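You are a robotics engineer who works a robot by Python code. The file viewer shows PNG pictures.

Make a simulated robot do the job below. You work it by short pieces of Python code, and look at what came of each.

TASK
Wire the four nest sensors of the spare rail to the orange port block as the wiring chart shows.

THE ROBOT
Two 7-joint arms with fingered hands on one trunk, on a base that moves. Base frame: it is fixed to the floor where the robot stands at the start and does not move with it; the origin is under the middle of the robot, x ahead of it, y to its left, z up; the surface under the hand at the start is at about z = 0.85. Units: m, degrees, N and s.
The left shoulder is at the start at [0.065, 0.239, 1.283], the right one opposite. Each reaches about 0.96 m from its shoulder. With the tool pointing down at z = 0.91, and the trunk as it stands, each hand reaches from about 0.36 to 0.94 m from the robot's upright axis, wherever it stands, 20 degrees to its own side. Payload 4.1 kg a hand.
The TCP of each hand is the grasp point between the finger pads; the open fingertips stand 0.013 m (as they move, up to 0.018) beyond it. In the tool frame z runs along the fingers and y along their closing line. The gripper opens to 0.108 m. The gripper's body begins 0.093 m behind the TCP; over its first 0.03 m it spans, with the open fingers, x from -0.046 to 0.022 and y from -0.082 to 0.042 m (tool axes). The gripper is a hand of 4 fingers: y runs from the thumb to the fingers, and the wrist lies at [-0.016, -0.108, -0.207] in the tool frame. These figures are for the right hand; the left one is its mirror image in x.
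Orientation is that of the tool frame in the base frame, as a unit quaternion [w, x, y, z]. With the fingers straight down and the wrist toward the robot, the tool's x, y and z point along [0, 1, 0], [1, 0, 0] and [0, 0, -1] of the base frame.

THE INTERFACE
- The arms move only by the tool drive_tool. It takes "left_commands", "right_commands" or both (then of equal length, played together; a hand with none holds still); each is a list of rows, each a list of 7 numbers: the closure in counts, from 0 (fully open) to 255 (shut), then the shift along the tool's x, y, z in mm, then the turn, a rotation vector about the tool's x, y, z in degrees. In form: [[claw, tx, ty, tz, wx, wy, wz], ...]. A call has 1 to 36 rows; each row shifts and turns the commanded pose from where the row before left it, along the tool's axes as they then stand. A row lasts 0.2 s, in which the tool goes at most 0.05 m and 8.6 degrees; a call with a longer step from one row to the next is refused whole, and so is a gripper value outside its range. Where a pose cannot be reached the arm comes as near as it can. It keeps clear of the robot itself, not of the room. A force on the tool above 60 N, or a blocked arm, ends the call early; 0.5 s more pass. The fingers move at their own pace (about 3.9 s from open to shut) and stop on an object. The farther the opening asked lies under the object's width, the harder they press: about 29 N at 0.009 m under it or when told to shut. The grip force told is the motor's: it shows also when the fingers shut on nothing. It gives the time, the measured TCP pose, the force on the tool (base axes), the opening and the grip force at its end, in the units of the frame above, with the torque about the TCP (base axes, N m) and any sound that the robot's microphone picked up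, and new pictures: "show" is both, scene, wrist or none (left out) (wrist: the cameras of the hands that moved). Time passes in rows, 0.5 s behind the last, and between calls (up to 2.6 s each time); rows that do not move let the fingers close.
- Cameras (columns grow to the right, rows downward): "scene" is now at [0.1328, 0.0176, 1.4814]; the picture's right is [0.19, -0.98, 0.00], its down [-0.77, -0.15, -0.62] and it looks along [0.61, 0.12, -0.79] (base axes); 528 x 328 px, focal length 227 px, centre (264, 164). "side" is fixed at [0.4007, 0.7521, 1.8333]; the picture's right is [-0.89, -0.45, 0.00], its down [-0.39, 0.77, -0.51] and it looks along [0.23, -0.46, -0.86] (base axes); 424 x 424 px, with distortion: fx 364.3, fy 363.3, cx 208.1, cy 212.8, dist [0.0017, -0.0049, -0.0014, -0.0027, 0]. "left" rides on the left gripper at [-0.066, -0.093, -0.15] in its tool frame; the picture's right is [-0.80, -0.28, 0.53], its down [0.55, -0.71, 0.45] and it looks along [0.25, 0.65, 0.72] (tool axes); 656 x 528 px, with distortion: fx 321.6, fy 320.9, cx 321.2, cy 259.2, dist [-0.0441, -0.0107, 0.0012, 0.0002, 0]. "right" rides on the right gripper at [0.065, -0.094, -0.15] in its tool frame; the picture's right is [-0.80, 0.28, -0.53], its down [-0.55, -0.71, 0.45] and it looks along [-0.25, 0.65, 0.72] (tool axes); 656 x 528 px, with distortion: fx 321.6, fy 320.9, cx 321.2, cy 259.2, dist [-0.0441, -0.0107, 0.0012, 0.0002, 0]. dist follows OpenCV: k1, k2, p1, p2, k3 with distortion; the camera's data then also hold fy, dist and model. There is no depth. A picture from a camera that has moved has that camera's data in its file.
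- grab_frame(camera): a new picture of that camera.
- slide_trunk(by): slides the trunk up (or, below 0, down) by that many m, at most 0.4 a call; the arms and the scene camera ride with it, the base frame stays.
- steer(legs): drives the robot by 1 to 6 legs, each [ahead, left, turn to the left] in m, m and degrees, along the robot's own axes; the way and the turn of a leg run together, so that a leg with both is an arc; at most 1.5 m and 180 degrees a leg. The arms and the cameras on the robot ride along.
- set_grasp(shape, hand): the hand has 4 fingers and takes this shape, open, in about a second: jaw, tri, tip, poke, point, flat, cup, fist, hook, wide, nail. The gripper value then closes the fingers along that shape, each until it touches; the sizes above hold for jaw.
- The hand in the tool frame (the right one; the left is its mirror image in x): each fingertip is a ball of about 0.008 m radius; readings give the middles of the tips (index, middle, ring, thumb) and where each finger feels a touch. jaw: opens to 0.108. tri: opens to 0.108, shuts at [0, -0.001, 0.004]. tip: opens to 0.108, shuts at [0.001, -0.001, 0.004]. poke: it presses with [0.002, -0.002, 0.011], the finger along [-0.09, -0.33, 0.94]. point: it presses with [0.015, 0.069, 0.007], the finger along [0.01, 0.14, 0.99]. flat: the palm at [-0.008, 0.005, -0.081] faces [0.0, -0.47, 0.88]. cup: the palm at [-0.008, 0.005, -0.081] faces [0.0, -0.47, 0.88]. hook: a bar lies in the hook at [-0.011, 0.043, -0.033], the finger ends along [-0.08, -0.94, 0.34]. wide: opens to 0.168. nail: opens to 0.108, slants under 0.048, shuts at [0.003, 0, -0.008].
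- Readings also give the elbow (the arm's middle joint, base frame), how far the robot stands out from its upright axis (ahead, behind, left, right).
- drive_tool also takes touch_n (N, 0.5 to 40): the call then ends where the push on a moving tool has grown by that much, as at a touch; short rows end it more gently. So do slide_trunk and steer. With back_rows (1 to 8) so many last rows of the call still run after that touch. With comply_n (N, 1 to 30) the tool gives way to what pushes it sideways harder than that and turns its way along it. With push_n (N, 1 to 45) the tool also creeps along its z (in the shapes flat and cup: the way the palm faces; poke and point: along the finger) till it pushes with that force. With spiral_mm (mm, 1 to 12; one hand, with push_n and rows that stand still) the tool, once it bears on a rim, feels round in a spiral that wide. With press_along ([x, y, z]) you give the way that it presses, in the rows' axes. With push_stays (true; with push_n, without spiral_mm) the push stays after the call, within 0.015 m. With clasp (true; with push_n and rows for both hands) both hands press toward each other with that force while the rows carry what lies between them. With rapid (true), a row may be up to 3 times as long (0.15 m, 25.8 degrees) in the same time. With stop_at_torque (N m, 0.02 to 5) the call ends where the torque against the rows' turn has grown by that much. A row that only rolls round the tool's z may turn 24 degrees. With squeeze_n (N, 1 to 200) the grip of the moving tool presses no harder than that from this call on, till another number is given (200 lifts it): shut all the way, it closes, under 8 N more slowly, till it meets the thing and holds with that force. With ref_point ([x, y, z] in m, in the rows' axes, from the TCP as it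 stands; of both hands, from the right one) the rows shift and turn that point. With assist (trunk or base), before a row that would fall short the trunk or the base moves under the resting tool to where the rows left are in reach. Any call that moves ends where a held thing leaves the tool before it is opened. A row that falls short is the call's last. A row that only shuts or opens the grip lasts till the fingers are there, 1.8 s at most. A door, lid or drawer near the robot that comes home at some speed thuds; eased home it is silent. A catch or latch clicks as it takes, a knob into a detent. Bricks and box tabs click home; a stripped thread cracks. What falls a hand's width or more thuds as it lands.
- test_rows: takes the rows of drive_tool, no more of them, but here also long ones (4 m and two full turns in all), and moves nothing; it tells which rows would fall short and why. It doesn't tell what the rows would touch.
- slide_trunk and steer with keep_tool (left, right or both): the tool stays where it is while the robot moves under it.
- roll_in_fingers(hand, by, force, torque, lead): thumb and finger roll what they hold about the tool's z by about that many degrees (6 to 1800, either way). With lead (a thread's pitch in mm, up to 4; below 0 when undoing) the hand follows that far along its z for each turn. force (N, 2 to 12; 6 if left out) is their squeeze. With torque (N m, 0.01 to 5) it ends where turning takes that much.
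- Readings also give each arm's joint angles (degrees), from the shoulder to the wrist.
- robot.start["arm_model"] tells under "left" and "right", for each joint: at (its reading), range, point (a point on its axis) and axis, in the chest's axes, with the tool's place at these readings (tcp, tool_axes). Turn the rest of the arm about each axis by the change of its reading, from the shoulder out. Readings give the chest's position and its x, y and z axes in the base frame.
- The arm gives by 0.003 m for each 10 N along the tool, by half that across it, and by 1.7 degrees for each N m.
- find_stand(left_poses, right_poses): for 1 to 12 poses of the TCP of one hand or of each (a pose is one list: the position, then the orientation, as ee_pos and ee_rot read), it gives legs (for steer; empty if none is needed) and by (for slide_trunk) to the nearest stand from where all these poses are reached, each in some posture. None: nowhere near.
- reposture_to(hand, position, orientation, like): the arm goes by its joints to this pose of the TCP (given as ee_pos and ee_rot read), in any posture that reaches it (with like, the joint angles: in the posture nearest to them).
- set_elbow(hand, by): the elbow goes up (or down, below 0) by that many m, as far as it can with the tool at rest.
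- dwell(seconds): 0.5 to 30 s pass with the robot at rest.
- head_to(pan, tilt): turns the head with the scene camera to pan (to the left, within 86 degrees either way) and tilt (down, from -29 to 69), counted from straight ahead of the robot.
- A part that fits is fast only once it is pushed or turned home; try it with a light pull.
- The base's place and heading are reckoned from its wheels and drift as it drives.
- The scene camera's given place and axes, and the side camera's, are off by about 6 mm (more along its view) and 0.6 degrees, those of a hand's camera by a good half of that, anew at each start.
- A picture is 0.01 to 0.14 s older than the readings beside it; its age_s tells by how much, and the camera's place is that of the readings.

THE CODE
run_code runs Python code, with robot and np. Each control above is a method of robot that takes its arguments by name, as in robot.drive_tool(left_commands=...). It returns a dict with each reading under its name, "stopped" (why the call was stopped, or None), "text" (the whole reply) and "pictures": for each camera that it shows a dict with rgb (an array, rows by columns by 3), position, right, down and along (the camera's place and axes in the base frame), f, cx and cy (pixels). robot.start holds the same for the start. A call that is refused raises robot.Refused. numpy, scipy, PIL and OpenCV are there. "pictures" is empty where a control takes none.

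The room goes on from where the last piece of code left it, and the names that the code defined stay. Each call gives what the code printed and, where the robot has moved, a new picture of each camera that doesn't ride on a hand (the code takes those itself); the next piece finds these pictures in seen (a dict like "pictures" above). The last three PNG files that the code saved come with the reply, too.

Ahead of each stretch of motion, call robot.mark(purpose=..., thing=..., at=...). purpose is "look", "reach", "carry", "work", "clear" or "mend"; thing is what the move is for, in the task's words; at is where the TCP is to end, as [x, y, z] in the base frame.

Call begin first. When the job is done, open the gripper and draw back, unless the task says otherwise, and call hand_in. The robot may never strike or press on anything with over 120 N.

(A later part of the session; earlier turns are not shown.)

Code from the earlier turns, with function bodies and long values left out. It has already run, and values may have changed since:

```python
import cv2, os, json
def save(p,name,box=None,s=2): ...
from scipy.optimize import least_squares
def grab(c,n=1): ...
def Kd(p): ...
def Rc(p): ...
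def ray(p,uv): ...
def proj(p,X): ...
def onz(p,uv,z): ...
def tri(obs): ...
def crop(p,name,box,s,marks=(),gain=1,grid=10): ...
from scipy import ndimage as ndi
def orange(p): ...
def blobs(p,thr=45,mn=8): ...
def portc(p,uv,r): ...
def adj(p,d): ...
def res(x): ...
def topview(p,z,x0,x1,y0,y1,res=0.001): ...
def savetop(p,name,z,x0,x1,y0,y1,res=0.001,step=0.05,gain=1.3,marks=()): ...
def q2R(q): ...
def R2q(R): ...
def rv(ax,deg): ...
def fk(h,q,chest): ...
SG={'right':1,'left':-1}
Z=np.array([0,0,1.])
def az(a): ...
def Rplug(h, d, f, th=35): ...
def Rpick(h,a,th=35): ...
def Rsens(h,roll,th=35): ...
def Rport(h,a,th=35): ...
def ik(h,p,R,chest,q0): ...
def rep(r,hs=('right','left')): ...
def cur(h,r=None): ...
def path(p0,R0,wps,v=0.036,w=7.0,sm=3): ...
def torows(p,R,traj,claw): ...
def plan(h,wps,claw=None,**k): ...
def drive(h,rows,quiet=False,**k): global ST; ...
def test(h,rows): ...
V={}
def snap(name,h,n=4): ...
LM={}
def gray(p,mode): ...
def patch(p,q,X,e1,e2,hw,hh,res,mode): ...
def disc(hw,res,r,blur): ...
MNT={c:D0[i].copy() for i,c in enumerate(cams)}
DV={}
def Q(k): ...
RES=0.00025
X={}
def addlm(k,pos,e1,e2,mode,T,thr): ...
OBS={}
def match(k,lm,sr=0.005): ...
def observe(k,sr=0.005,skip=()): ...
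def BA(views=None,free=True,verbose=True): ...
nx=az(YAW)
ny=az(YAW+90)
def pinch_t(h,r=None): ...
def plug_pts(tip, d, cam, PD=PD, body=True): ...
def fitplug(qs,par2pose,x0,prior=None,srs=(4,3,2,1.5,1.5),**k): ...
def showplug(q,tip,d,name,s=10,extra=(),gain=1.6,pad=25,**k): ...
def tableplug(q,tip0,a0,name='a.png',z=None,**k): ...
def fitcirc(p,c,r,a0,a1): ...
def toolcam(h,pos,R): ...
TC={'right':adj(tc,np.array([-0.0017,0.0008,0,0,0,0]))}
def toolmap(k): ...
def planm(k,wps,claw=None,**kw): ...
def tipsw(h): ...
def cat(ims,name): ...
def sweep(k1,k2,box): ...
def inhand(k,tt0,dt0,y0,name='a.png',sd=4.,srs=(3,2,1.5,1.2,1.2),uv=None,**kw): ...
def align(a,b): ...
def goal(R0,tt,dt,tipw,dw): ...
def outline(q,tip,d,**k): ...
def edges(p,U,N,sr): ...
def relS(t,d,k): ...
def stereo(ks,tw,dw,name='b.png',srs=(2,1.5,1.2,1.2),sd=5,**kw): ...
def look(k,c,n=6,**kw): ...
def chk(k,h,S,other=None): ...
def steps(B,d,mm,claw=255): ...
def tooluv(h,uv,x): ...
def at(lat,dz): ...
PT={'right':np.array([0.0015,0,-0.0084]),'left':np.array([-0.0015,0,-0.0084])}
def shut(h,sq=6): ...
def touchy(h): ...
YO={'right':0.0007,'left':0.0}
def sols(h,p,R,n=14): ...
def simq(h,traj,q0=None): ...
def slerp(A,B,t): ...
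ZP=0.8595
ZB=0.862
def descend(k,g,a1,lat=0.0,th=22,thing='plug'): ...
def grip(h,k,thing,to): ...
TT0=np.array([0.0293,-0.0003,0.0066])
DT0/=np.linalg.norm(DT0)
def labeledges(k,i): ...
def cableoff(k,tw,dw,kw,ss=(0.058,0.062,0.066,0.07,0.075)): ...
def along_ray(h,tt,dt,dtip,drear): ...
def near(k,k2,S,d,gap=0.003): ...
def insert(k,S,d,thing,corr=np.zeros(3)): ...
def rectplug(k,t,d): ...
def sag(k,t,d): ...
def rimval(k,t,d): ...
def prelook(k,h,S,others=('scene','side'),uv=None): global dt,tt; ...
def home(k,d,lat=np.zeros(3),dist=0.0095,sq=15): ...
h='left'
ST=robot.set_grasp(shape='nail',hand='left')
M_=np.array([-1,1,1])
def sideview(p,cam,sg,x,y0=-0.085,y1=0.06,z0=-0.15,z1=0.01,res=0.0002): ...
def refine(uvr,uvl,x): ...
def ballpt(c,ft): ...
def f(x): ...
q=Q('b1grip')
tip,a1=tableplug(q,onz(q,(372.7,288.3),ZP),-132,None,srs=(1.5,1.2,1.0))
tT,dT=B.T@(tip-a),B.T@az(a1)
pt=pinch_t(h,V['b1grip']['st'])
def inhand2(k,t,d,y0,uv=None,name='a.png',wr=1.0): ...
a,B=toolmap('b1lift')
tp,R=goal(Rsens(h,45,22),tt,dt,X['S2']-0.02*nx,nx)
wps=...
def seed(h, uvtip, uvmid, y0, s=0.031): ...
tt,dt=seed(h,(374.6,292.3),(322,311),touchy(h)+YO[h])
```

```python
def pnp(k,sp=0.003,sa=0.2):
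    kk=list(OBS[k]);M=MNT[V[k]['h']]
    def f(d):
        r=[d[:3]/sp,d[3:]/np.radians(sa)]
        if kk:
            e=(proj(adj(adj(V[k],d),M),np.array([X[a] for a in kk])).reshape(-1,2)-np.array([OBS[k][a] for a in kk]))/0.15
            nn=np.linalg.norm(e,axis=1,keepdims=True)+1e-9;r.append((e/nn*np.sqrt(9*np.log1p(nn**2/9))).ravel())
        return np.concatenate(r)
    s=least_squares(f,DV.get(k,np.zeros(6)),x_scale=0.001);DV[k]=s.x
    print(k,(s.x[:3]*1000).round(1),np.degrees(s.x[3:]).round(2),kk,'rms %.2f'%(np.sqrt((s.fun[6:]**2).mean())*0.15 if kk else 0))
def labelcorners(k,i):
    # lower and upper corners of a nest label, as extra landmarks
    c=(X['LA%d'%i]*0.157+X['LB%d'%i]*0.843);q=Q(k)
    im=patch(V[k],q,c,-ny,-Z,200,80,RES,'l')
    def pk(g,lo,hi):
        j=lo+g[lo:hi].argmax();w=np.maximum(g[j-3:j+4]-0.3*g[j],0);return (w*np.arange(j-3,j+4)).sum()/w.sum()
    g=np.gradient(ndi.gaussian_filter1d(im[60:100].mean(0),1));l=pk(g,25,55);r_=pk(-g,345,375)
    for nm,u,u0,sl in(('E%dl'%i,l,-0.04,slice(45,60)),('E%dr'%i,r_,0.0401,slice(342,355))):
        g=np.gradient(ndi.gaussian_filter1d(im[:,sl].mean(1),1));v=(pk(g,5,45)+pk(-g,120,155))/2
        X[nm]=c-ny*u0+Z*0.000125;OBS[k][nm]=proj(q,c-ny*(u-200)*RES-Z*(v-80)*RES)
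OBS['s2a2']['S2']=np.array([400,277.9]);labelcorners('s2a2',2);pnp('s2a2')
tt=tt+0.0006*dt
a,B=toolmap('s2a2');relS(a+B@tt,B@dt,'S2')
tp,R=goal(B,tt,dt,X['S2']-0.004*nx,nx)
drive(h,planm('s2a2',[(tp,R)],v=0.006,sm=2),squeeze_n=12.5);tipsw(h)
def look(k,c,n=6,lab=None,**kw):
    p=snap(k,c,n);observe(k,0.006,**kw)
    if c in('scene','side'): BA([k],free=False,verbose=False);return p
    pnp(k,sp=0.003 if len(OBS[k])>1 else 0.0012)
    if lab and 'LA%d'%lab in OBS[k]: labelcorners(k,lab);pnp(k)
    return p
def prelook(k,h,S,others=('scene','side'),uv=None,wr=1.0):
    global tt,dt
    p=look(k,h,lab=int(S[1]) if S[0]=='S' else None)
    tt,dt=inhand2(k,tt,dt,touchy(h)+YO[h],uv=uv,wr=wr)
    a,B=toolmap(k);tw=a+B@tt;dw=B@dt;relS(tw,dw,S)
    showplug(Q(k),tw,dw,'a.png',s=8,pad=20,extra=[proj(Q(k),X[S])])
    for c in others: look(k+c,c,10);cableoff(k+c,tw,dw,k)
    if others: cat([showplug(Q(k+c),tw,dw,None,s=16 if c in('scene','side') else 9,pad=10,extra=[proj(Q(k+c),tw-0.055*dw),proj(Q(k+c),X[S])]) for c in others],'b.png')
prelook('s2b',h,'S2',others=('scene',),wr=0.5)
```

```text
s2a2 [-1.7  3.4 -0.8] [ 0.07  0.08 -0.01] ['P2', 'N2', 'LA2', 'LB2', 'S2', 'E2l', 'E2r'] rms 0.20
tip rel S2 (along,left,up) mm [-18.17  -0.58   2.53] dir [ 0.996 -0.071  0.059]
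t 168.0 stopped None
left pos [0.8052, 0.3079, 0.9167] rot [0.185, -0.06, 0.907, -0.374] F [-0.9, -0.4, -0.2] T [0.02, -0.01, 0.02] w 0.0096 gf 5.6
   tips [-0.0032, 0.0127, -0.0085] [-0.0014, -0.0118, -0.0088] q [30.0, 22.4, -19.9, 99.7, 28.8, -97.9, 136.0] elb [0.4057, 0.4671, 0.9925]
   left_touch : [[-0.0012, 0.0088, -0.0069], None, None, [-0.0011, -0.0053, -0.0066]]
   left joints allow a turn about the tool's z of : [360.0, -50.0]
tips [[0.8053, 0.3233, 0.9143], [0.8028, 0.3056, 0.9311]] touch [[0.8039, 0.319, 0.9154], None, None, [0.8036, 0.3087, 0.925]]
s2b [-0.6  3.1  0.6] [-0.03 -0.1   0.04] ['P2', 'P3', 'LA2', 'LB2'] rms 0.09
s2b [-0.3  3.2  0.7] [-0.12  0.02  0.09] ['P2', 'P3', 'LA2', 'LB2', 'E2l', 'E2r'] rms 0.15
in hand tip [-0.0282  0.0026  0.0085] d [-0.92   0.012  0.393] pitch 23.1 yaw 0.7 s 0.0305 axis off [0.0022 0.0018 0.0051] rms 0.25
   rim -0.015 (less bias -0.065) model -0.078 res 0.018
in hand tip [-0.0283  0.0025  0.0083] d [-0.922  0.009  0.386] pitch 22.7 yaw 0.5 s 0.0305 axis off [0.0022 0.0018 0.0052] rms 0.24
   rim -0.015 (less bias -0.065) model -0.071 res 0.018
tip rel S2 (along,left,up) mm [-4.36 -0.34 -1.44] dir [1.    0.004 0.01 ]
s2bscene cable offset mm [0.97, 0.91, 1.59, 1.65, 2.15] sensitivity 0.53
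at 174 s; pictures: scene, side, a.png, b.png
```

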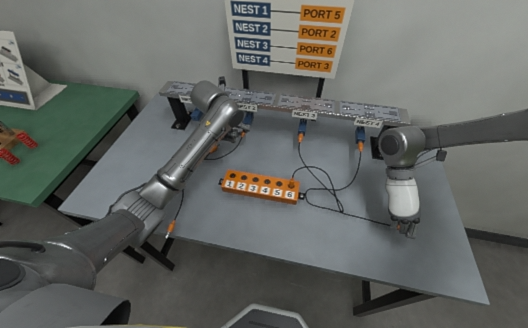

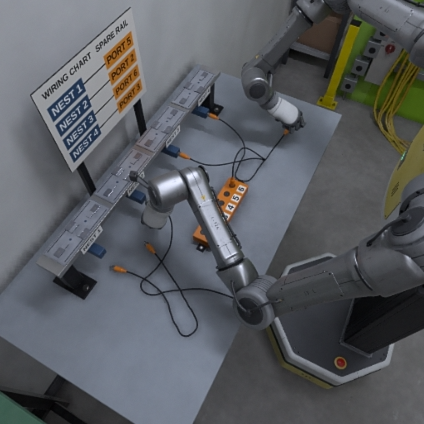

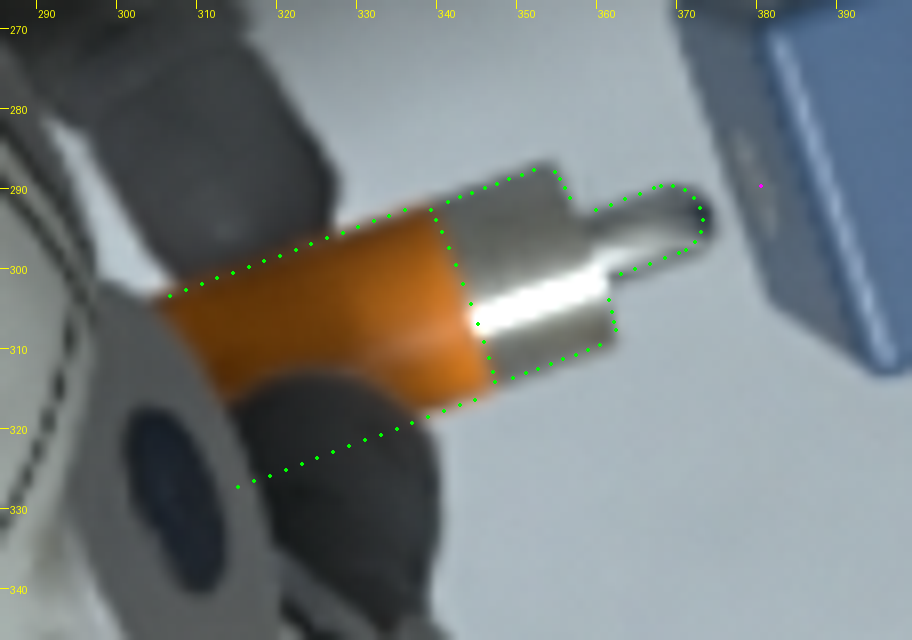

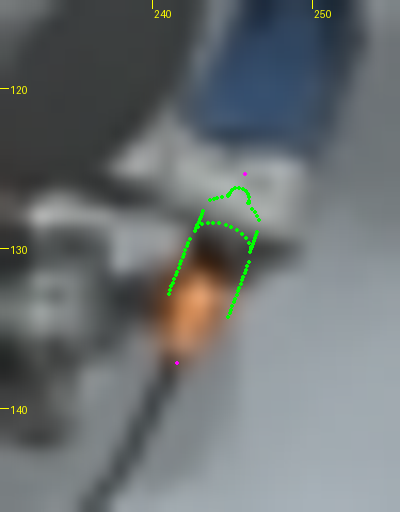

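```python
tt,dt=along_ray(h,tt,dt,0.0014,0.0014);tt=tt+0.0006*dt
def start(k,k2,S,d,thing,touch=6.5,depth=0.005,**kw):
    h=V[k]['h'];a,B=toolmap(k);relS(a+B@tt,B@dt,S);tp,R=goal(B,tt,dt,X[S]-0.0015*d,d)
    robot.mark(purpose='work',thing=thing,at=list(map(float,tp+0.0105*d)))
    drive(h,planm(k,[(tp,R,0.002),(tp+(0.0015+depth)*d,R,0.0009)],sm=1),touch_n=touch,**kw);tipsw(h)
    chk(k2,h,S)
def chk(k,h,S,n=3):
    look(k,h,n,lab=int(S[1]) if S[0]=='S' else None)
    a,B=toolmap(k);tw=a+B@tt;dw=B@dt;relS(tw,dw,S)
    showplug(Q(k),tw,dw,'a.png',s=8,pad=16,extra=[proj(Q(k),X[S])])
start('s2b','s2c','S2',nx,'plug into the nest 2 sensor',touch=5,depth=0.004,squeeze_n=13)
```

```text
tip rel S2 (along,left,up) mm [-4.01 -0.03 -0.09] dir [1.    0.004 0.01 ]
t 176.7 stopped None
left pos [0.8113, 0.3087, 0.9171] rot [0.18, -0.061, 0.907, -0.376] F [-3.2, 1.5, -0.8] T [0.01, -0.02, 0.05] w 0.0099 gf 13.0
   tips [-0.0032, 0.0127, -0.0085] [-0.0019, -0.011, -0.0093] q [31.2, 22.3, -19.6, 97.7, 29.6, -97.8, 135.4] elb [0.4138, 0.4644, 0.996]
   left_touch : [[-0.0017, 0.0075, -0.0065], None, None, [-0.0008, -0.0045, -0.0081]]
   left joints allow a turn about the tool's z of : [360.0, -50.0]
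tips [[0.8114, 0.3241, 0.9146], [0.8093, 0.3075, 0.9314]] touch [[0.8106, 0.3187, 0.9165], None, None, [0.8089, 0.311, 0.9258]]
s2c [-1.6  2.7 -0.5] [-0.09 -0.06  0.14] ['P2', 'P3', 'LA2', 'LB2'] rms 0.15
s2c [-1.2  2.9 -0.3] [-0.17  0.09  0.18] ['P2', 'P3', 'LA2', 'LB2', 'E2l', 'E2r'] rms 0.17
tip rel S2 (along,left,up) mm [3.08 0.67 0.19] dir [1.    0.003 0.   ]
at 177 s; pictures: scene, side, a.png
```

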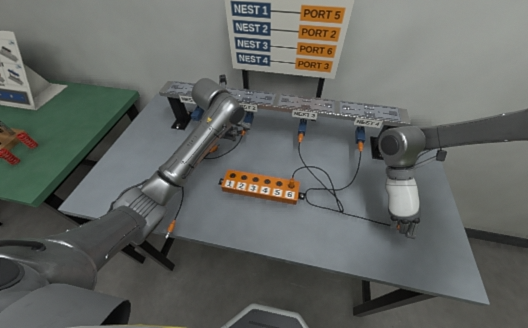

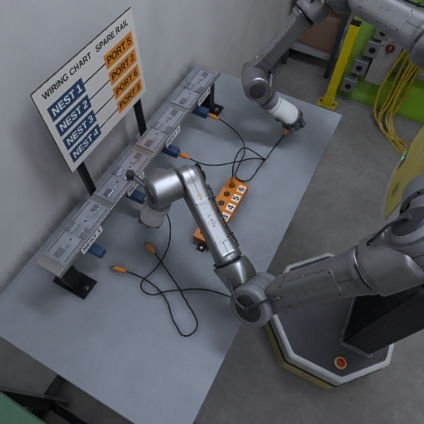

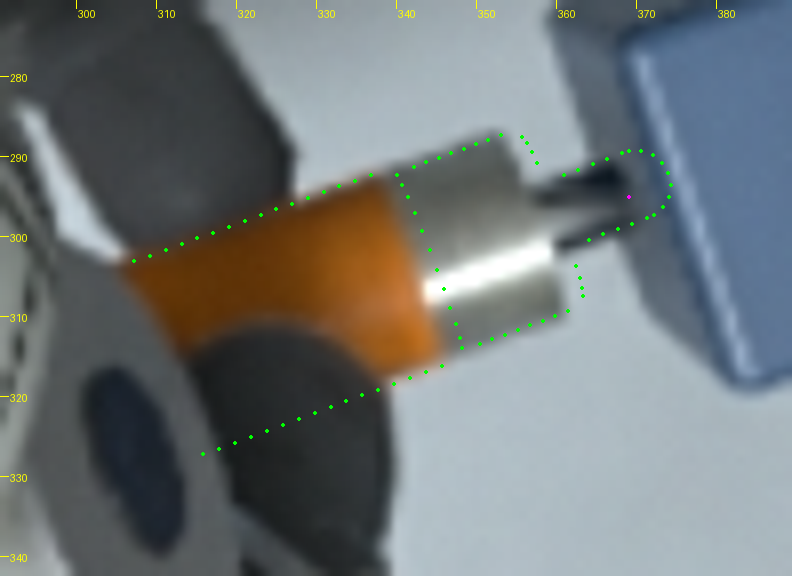

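```python
def home(k,d,lat=np.zeros(3),dist=0.0095,sq=15,cb=0.46):
    h=V[k]['h'];a,B=toolmap(k);F0=-(np.array(ST[h+'_force'])@d)
    r=drive(h,planm(k,[(a+lat+0.001*d,B,0.0009),(a+lat+dist*d,B,0.0009)],sm=1),touch_n=float(max(4,14.5-F0)),squeeze_n=sq);tipsw(h)
    if 'heard' not in r: print('no snap');return False
    Fa=-(np.array(r[h+'_force'])@d);back=(Fa+3)*cb
    drive(h,steps(B,d,[-back*.35,-back*.35,-back*.2,-back*.1,0,0,0]));return True
print(home('s2c',nx,0.0001*ny-0.0002*Z,dist=0.0105))
chk('s2d',h,'S2')
look('sc4','scene',4);savetop(Q('sc4'),'b.png',ZP,0.40,0.52,0.38,0.5,res=0.00015,step=0.01)
```

```text
t 179.8 stopped None
left pos [0.8201, 0.3102, 0.9153] rot [0.178, -0.062, 0.907, -0.375] F [-10.2, 2.3, 0.7] T [-0.01, -0.05, 0.06] w 0.01 gf 14.8
   tips [-0.0058, 0.012, -0.0091] [-0.0025, -0.0109, -0.0107] q [32.3, 22.1, -19.5, 95.5, 29.8, -97.1, 134.8] elb [0.4205, 0.4626, 1.0006]
   left_touch : [[-0.0029, 0.0076, -0.0058], None, None, [-0.002, -0.0045, -0.0055]]
   left joints allow a turn about the tool's z of : [360.0, -60.0]
tips [[0.8224, 0.3262, 0.9144], [0.8182, 0.3101, 0.9307]] touch [[0.8208, 0.3201, 0.9146], None, None, [0.8198, 0.3111, 0.9226]]
no snap
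False
s2d [-0.7  1.9 -0.5] [ 0.   -0.05  0.07] ['P3', 'LA2', 'LB2'] rms 0.02
s2d [-0.4  2.1 -0.4] [-0.13  0.11  0.15] ['P3', 'LA2', 'LB2', 'E2l', 'E2r'] rms 0.21
tip rel S2 (along,left,up) mm [ 1.113e+01  1.990e+00 -1.000e-02] dir [ 1.     0.004 -0.002]
at 180 s; pictures: scene, side, a.png, b.png
```

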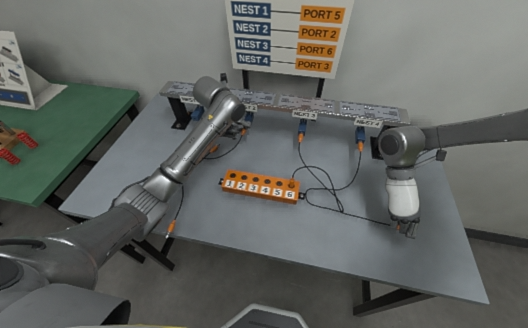

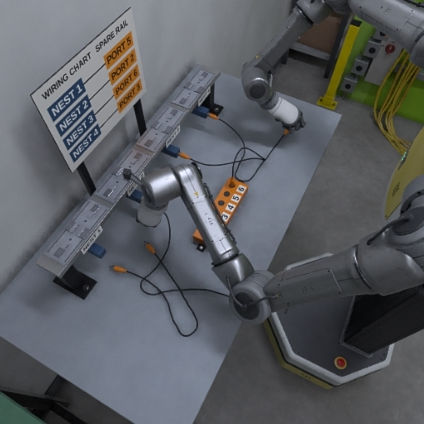

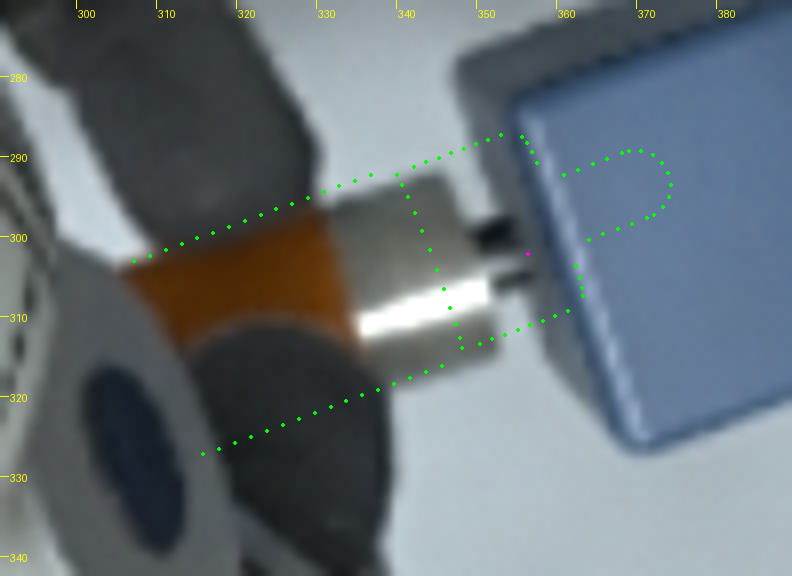

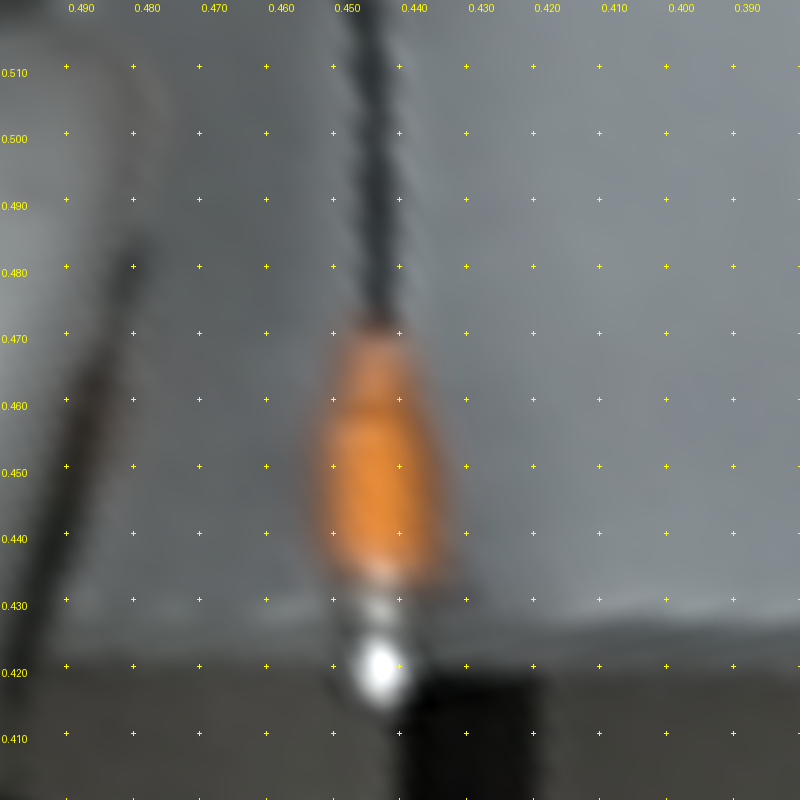

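```python
drive(h,[[255,0,0,0,0,0,0]],squeeze_n=24,quiet=True);print(ST['left_grip_force'],ST['left_force'])
print(home('s2d',nx,0.0002*ny,dist=0.0048,sq=24))
chk('s2e',h,'S2')
```

```text
24.0 [-8.2, 0.8, 2.1]
t 182.6 stopped None
left pos [0.8242, 0.3097, 0.9177] rot [0.179, -0.062, 0.907, -0.376] F [-14.8, -0.1, 0.4] T [-0.05, -0.02, 0.06] w 0.0079 gf 24.2
   tips [-0.0032, 0.0119, -0.0073] [-0.0021, -0.0109, -0.0086] q [32.9, 22.1, -19.5, 94.6, 29.9, -96.8, 134.5] elb [0.4254, 0.4603, 1.0021]
   left_touch : [[-0.0017, 0.0064, -0.0045], None, None, [-0.0011, -0.0047, -0.0043]]
   left joints allow a turn about the tool's z of : [360.0, -60.0]
   heard : snap
tips [[0.8247, 0.3238, 0.915], [0.8227, 0.3082, 0.9316]] touch [[0.8242, 0.3176, 0.9166], None, None, [0.8235, 0.3095, 0.9241]]
t 184.2 stopped None
left pos [0.824, 0.3094, 0.9174] rot [0.181, -0.062, 0.907, -0.376] F [5.7, 1.4, 0.1] T [-0.02, 0.05, 0.02] w 0.0078 gf 23.4
   tips [-0.0042, 0.0116, -0.0077] [-0.0021, -0.0109, -0.0086] q [32.5, 22.8, -20.2, 96.0, 30.4, -96.8, 135.5] elb [0.4218, 0.4674, 1.0006]
   left_mean force : [5.7, 0.53, 0.48]
   left_touch : [[-0.0024, 0.007, -0.0046], None, None, [-0.0004, -0.0048, -0.004]]
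   right_mean force : [0.22, -0.1, 0.22]
   left joints allow a turn about the tool's z of : [360.0, -50.0]
True
s2e [-0.1  0.8 -0.7] [0.14 0.06 0.05] ['P3'] rms 0.01
tip rel S2 (along,left,up) mm [15.01  1.67  1.33] dir [1.    0.002 0.   ]
at 184 s; pictures: scene, side, a.png
```

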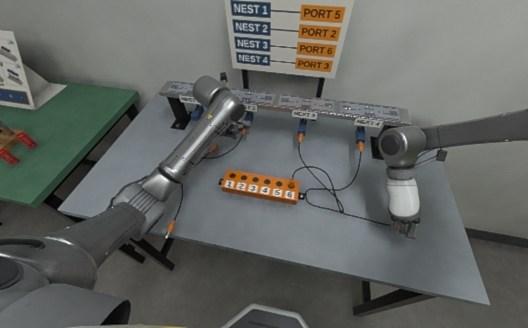

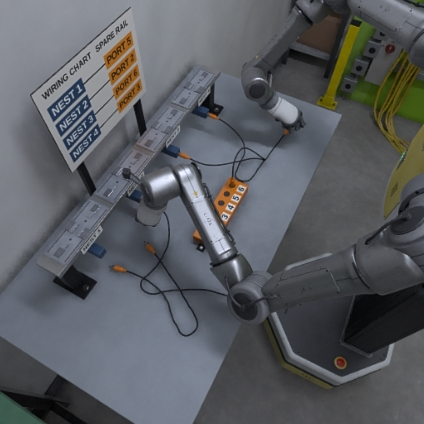

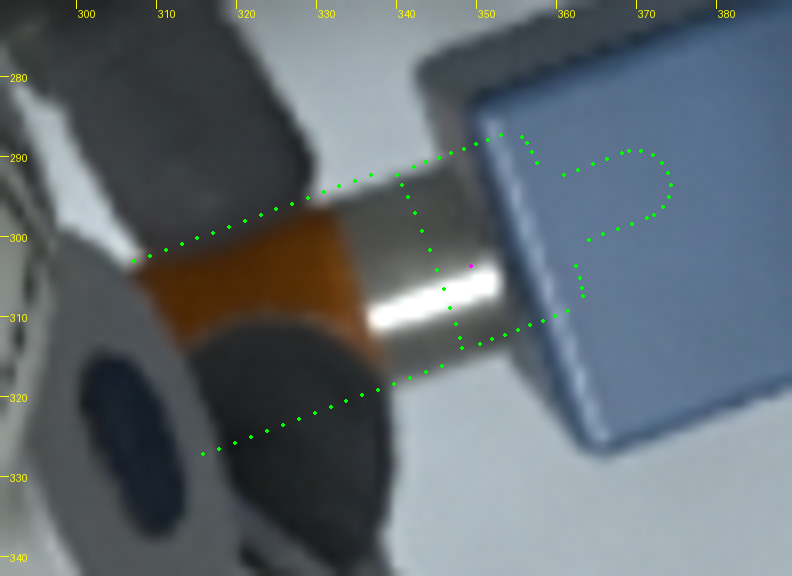

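```python
LM['S2']['thr']=2
a,B=toolmap('s2e')
gB2=np.array([0.4465,0.443,ZB]);R=Rpick(h,-179.5,22);tp=gB2-R@PT[h]+0.035*Z
Rm=Rpick(h,-80,20)
wps=[(a-0.025*B[:,2]-0.003*nx,slerp(B,Rm,0.03),0.013),(np.array([0.75,0.38,0.985]),slerp(B,Rm,0.4)),(np.array([0.62,0.44,0.99]),Rm),(tp+np.array([0.01,0,0.03]),Rpick(h,-172,22)),(tp,R,0.025)]
rows=planm('s2e',wps,claw=[203,203,196],v=0.035,w=8);t=test(h,rows);simq(h,path(a,B,wps))
if 'every row' in t:
    robot.mark(purpose='clear',thing='plug in the nest 2 sensor',at=list(map(float,wps[0][0])))
    drive(h,steps(B,nx,[1.5])+[[203,0,0,0,0,0,0]],quiet=True);print(ST['left_width'],ST['stopped'])
    robot.mark(purpose='reach',thing='other plug of the nest 2 cable',at=list(map(float,tp)))
    drive(h,rows);tipsw(h)
    p=look('b2pre',h,3);crop(p,'b.png',(0,0,656,528),2,gain=1.4,grid=50)
```

```text
29 rows: every row is in reach
left fingertips at the last pose, as now bent (base frame): [[0.442, 0.432, 0.894], [0.475, 0.446, 0.94], [0.494, 0.448, 0.941], [0.444, 0.455, 0.894]]
   q [  4.  69. -21. 123. 105. -80. -47.] elb,wr [[0.23, 0.7, 1.14], [0.54, 0.55, 1.07]] min elbow z 1.0
0.0238 None
t 192.8 stopped None
left pos [0.4431, 0.4447, 0.8846] rot [0.001, 0.981, 0.001, -0.192] F [0.0, 0.2, 0.3] T [0.03, -0.01, -0.02] w 0.0257 gf 0.0
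   tips [-0.002, 0.0201, -0.0081] [-0.0003, -0.0209, -0.0095] q [6.5, 70.9, -24.5, 123.0, 106.2, -77.3, -47.9] elb [0.2357, 0.7072, 1.152]
   left joints allow a turn about the tool's z of : [160.0, -70.0]
tips [[0.4443, 0.4246, 0.8929], [0.4464, 0.4656, 0.8935]] touch []
b2pre [ 0.2 -1.2  2.3] [-0.06 -0.1  -0.01] ['P5', 'N5', 'N6'] rms 0.07
at 193 s; pictures: scene, side, b.png
```

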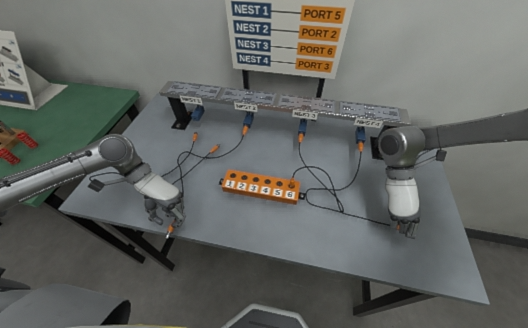

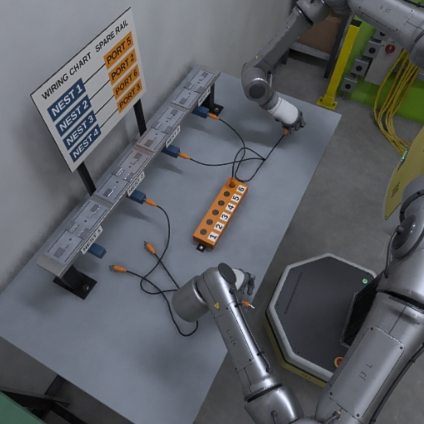

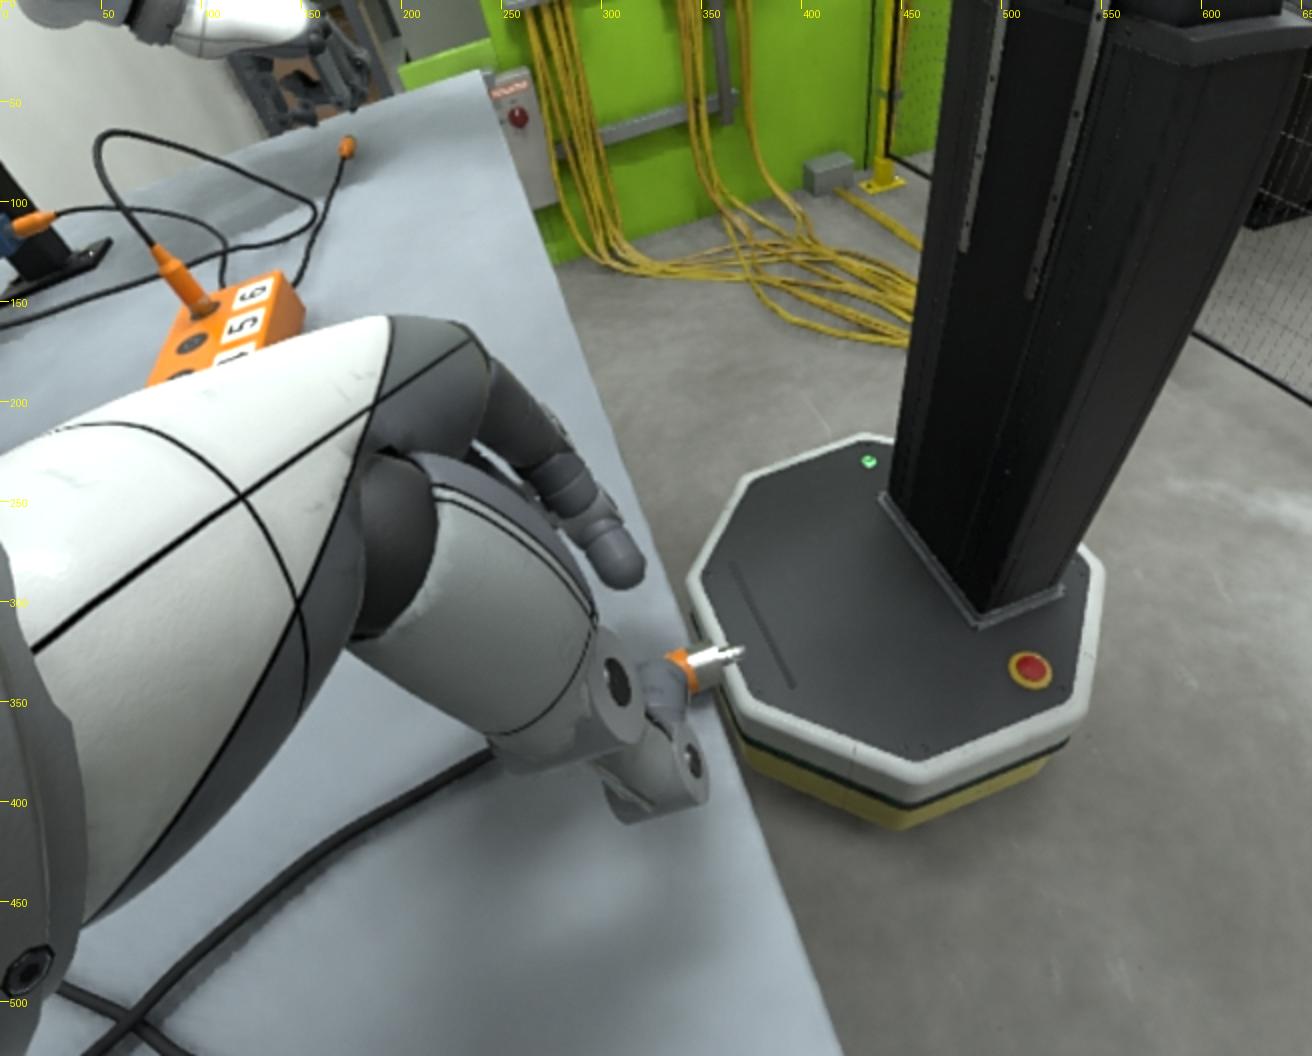

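```python
pnp('b2pre',sp=0.0012)
q=Q('b2pre');t0=onz(q,(371.5,324.5),ZP);print(t0)
tip,a1=tableplug(q,t0,-179.5,'a.png',srs=(1.5,1.2,1.0),body=False)
crop(V['b2pre'],'b.png',(0,440,160,528),7,gain=1.8,grid=20)
look('sc5','scene',4);savetop(Q('sc5'),'c.png',0.857,0.4,0.9,0.25,0.68,res=0.0005)
print(toolmap('b2pre')[0]-cur(h)[0])
```

```text
b2pre [ 0.3 -0.6  0.9] [-0.08 -0.19 -0.04] ['P5', 'N5', 'N6'] rms 0.08
[0.41631521 0.44549954 0.8595    ]
plug tip [0.416  0.4448 0.8595] az -178.5 rms 0.22
[-0.00157471  0.00096238  0.00329788]
at 193 s; pictures: a.png, b.png, c.png
```

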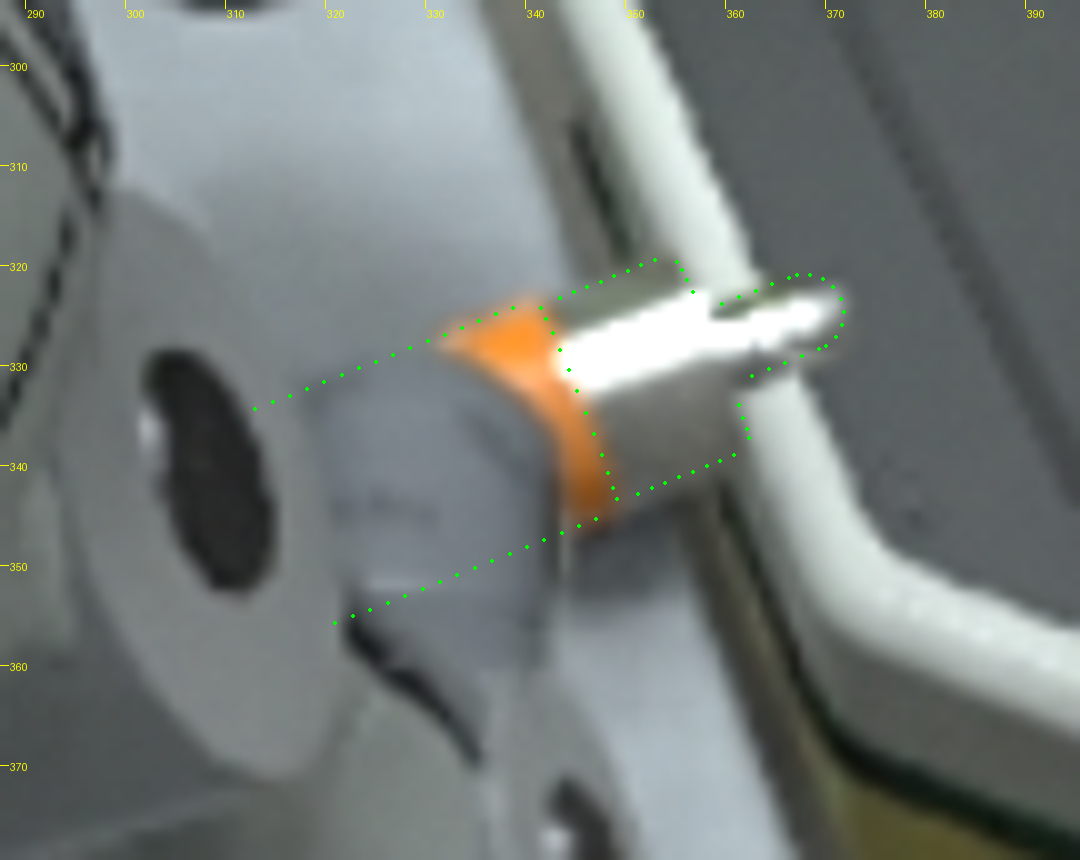

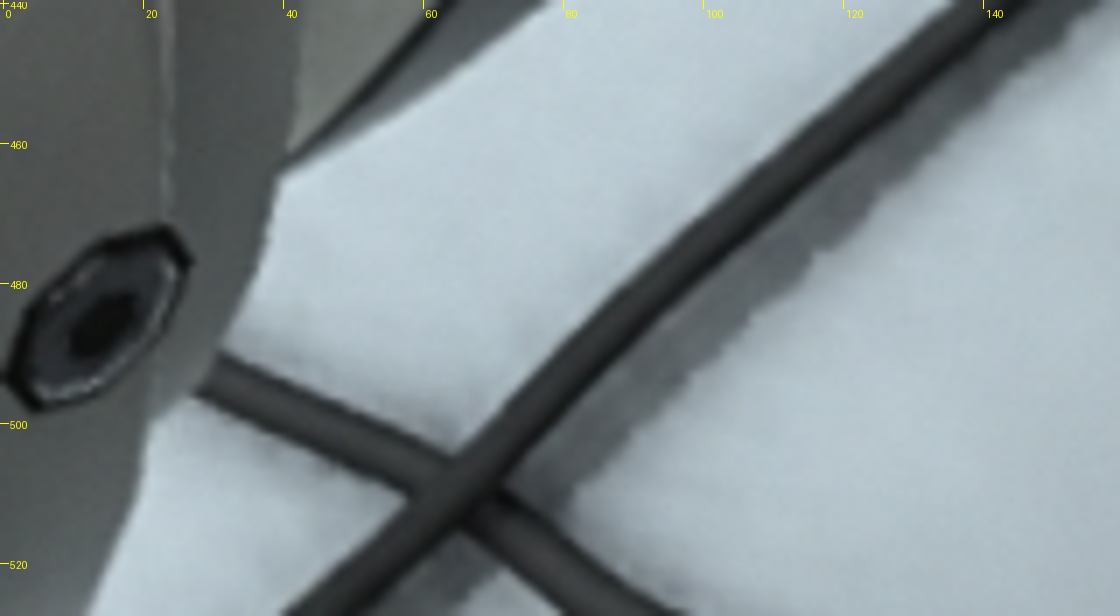

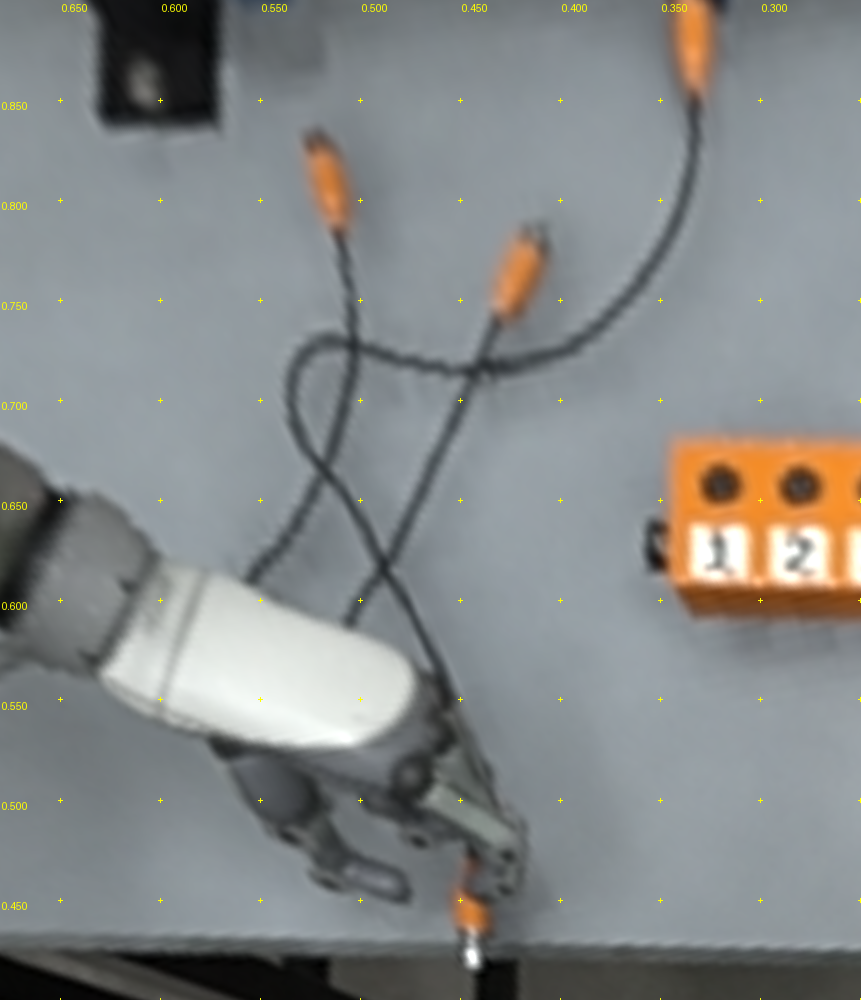

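```python
g=tip-0.031*az(a1);g[1]=0.4448
descend('b2pre',g,-179,0,thing='other plug of the nest 2 cable')
p=snap('b2down',h,2);crop(p,'c.png',(250,240,430,420),4,gain=1.6)
zb=(cur(h)[0]+cur(h)[1]@pinch_t(h))[2];print(zb)
if ST['stopped'] and zb<0.861:
    grip(h,'b2','plug for port 2',X['P2']+0.05*Z)
    a,B=toolmap('b2lift')
    for aa in(10,-10,-30):
        tp,R=goal(Rport(h,aa,22),TT0*M_,DT0*M_,X['P2']+0.022*Z,-Z)
        wps=[(a+np.array([0.03,-0.03,0.05]),slerp(B,R,0.3)),(tp+np.array([-0.04,0.03,0.025]),slerp(B,R,0.9)),(tp,R),(tp-0.034*Z,R)]
        print(aa);test(h,planm('b2lift',wps,v=0.022,w=6.5));simq(h,path(a,B,wps))
```

```text
t 196.1 stopped stopped in row 14 (left hand): the force on the tool changed by as much as was asked; the commanded pose now lies on the row's line, as far along as the tool got
left pos [0.4476, 0.4438, 0.8518] rot [-0.001, 0.982, 0.011, -0.189] F [-0.7, 0.0, 0.2] T [0.0, 0.0, 0.0] w 0.0261 gf 0.1
   tips [-0.002, 0.0201, -0.0081] [-0.0003, -0.0209, -0.0095] q [6.4, 67.8, -27.3, 119.7, 102.2, -76.2, -49.3] elb [0.2391, 0.6993, 1.1327]
   left joints allow a turn about the tool's z of : [160.0, -130.0]
   stopped in row 14 (left hand) : the force on the tool changed by as much as was asked; the commanded pose now lies on the row's line, as far along as the tool got
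tips [[0.4492, 0.4237, 0.8599], [0.4504, 0.4647, 0.8609]] touch []
0.8604006249956258
t 198.0 stopped None
left pos [0.4495, 0.4437, 0.8502] rot [-0.001, 0.982, 0.011, -0.189] F [-0.4, -0.1, 2.0] T [0.0, 0.0, 0.02] w 0.0112 gf 6.5
   tips [-0.0021, 0.0131, -0.0077] [-0.0011, -0.0118, -0.009] q [6.4, 67.6, -27.4, 119.5, 102.1, -76.2, -49.4] elb [0.2375, 0.6986, 1.1287]
   left_mean force : [-0.27, 0.14, 2.44]
   left_touch : [[-0.0018, 0.0081, -0.0067], None, None, [-0.0009, -0.006, -0.0072]]
   right_mean force : [-0.22, -0.22, -0.14]
   left joints allow a turn about the tool's z of : [160.0, -130.0]
tips [[0.4507, 0.4306, 0.858], [0.4516, 0.4555, 0.859]] touch [[0.4505, 0.4356, 0.857], None, None, [0.4512, 0.4497, 0.8573]]
t 199.7 stopped None
left pos [0.4493, 0.444, 0.8813] rot [-0.002, 0.982, 0.011, -0.189] F [-0.2, 0.2, -0.7] T [0.03, 0.01, 0.01] w 0.0115 gf 2.5
   tips [-0.0026, 0.0143, -0.0081] [-0.0004, -0.0132, -0.0091] q [6.8, 70.4, -24.9, 122.6, 105.1, -76.7, -47.0] elb [0.239, 0.706, 1.1499]
   left_touch : [[-0.0014, 0.0083, -0.0069], None, None, [-0.0008, -0.006, -0.0067]]
   left joints allow a turn about the tool's z of : [160.0, -110.0]
tips [[0.4502, 0.4296, 0.8897], [0.452, 0.4572, 0.89]] touch [[0.4507, 0.4357, 0.8882], None, None, [0.4509, 0.45, 0.8879]]
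b2lift [-0.5 -0.4  2.2] [-0.04 -0.07 -0.  ] ['P5', 'N5', 'N6'] rms 0.07
10
20 rows: every row is in reach
left fingertips at the last pose, as now bent (base frame): [[0.64, 0.26, 0.901], [0.594, 0.27, 0.929], [0.593, 0.273, 0.949], [0.635, 0.286, 0.902]]
   q [ -13.  -23.    3.  130.   34.  -64. -128.] elb,wr [[0.14, 0.2, 0.93], [0.44, 0.35, 0.99]] min elbow z 0.91
-10
20 rows: every row is in reach
left fingertips at the last pose, as now bent (base frame): [[0.636, 0.261, 0.901], [0.596, 0.287, 0.929], [0.595, 0.289, 0.949], [0.64, 0.288, 0.901]]
   q [ -4.  41. -31. 126.  45. -25. -88.] elb,wr [[0.18, 0.59, 0.99], [0.48, 0.41, 0.99]] min elbow z 0.99
-30
21 rows: every row is in reach
left fingertips at the last pose, as now bent (base frame): [[0.632, 0.264, 0.901], [0.603, 0.301, 0.929], [0.604, 0.304, 0.949], [0.645, 0.287, 0.902]]
   q [   2.   43.  -19.  120.   94.  -44. -130.] elb,wr [[0.22, 0.6, 1.0], [0.54, 0.46, 0.99]] min elbow z 1.0
at 200 s; pictures: scene, side, c.png, b.png
```

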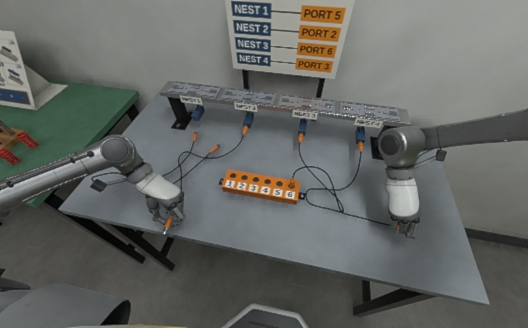

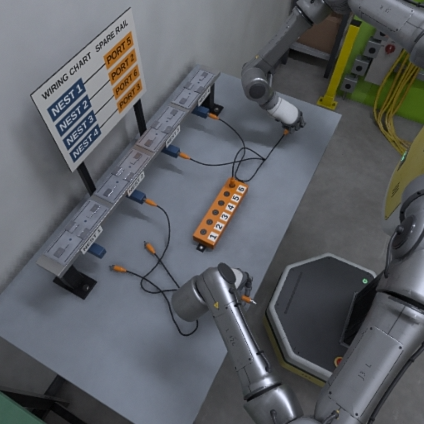

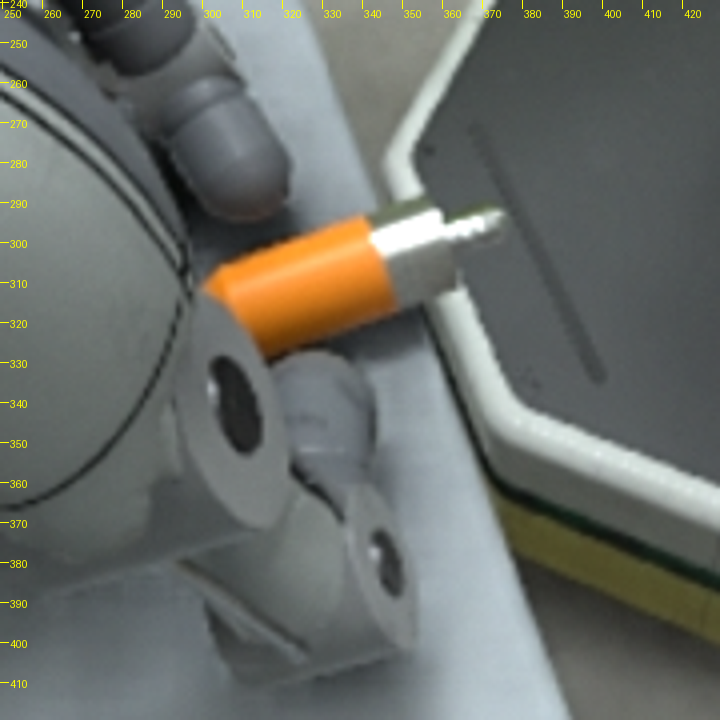

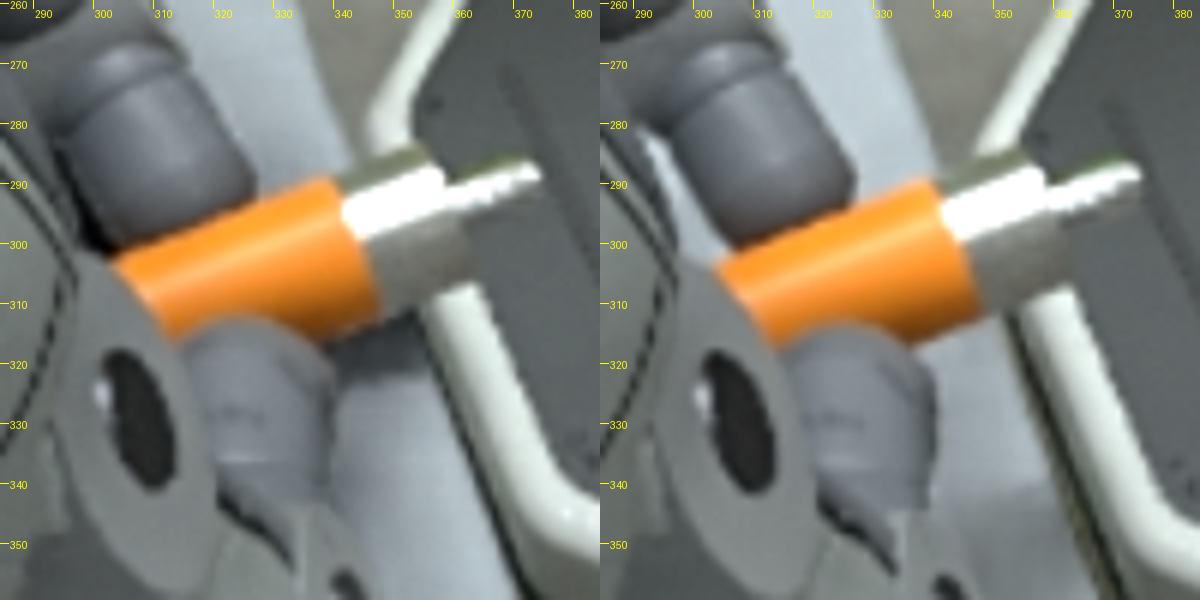

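```python
import inspect
print(cur('left'),cur('right'))
print(tt,dt,h)
```

```text
(array([0.4493, 0.444 , 0.8813]), array([[ 9.28328184e-01,  2.08444564e-02, -3.71176900e-01],
       [ 2.23561994e-02, -9.99750042e-01, -2.29960907e-04],
       [-3.71088915e-01, -8.08462561e-03, -9.28562144e-01]])) (array([ 0.5665, -0.2033,  0.8869]), array([[-0.09812067, -0.99422937, -0.04336228],
       [-0.92316008,  0.10720753, -0.36916393],
       [ 0.37168239,  0.00380771, -0.92835214]]))
[-0.02908172  0.00180083  0.00735448] [-0.92228779  0.00889852  0.38640141] left
at 200 s; pictures: none, as the robot has not moved
```

```python
ps=snap('c0s','scene',6);pd=snap('c0d','side',6);pl=snap('c0l','left',4)
crop(ps,'a.png',(0,0,528,328),2,grid=0,gain=1.2);crop(pd,'b.png',(0,0,424,424),2,grid=0,gain=1.2);crop(pl,'c.png',(0,0,656,528),2,grid=0,gain=1.4)
```

```text
at 200 s; pictures: a.png, b.png, c.png
```

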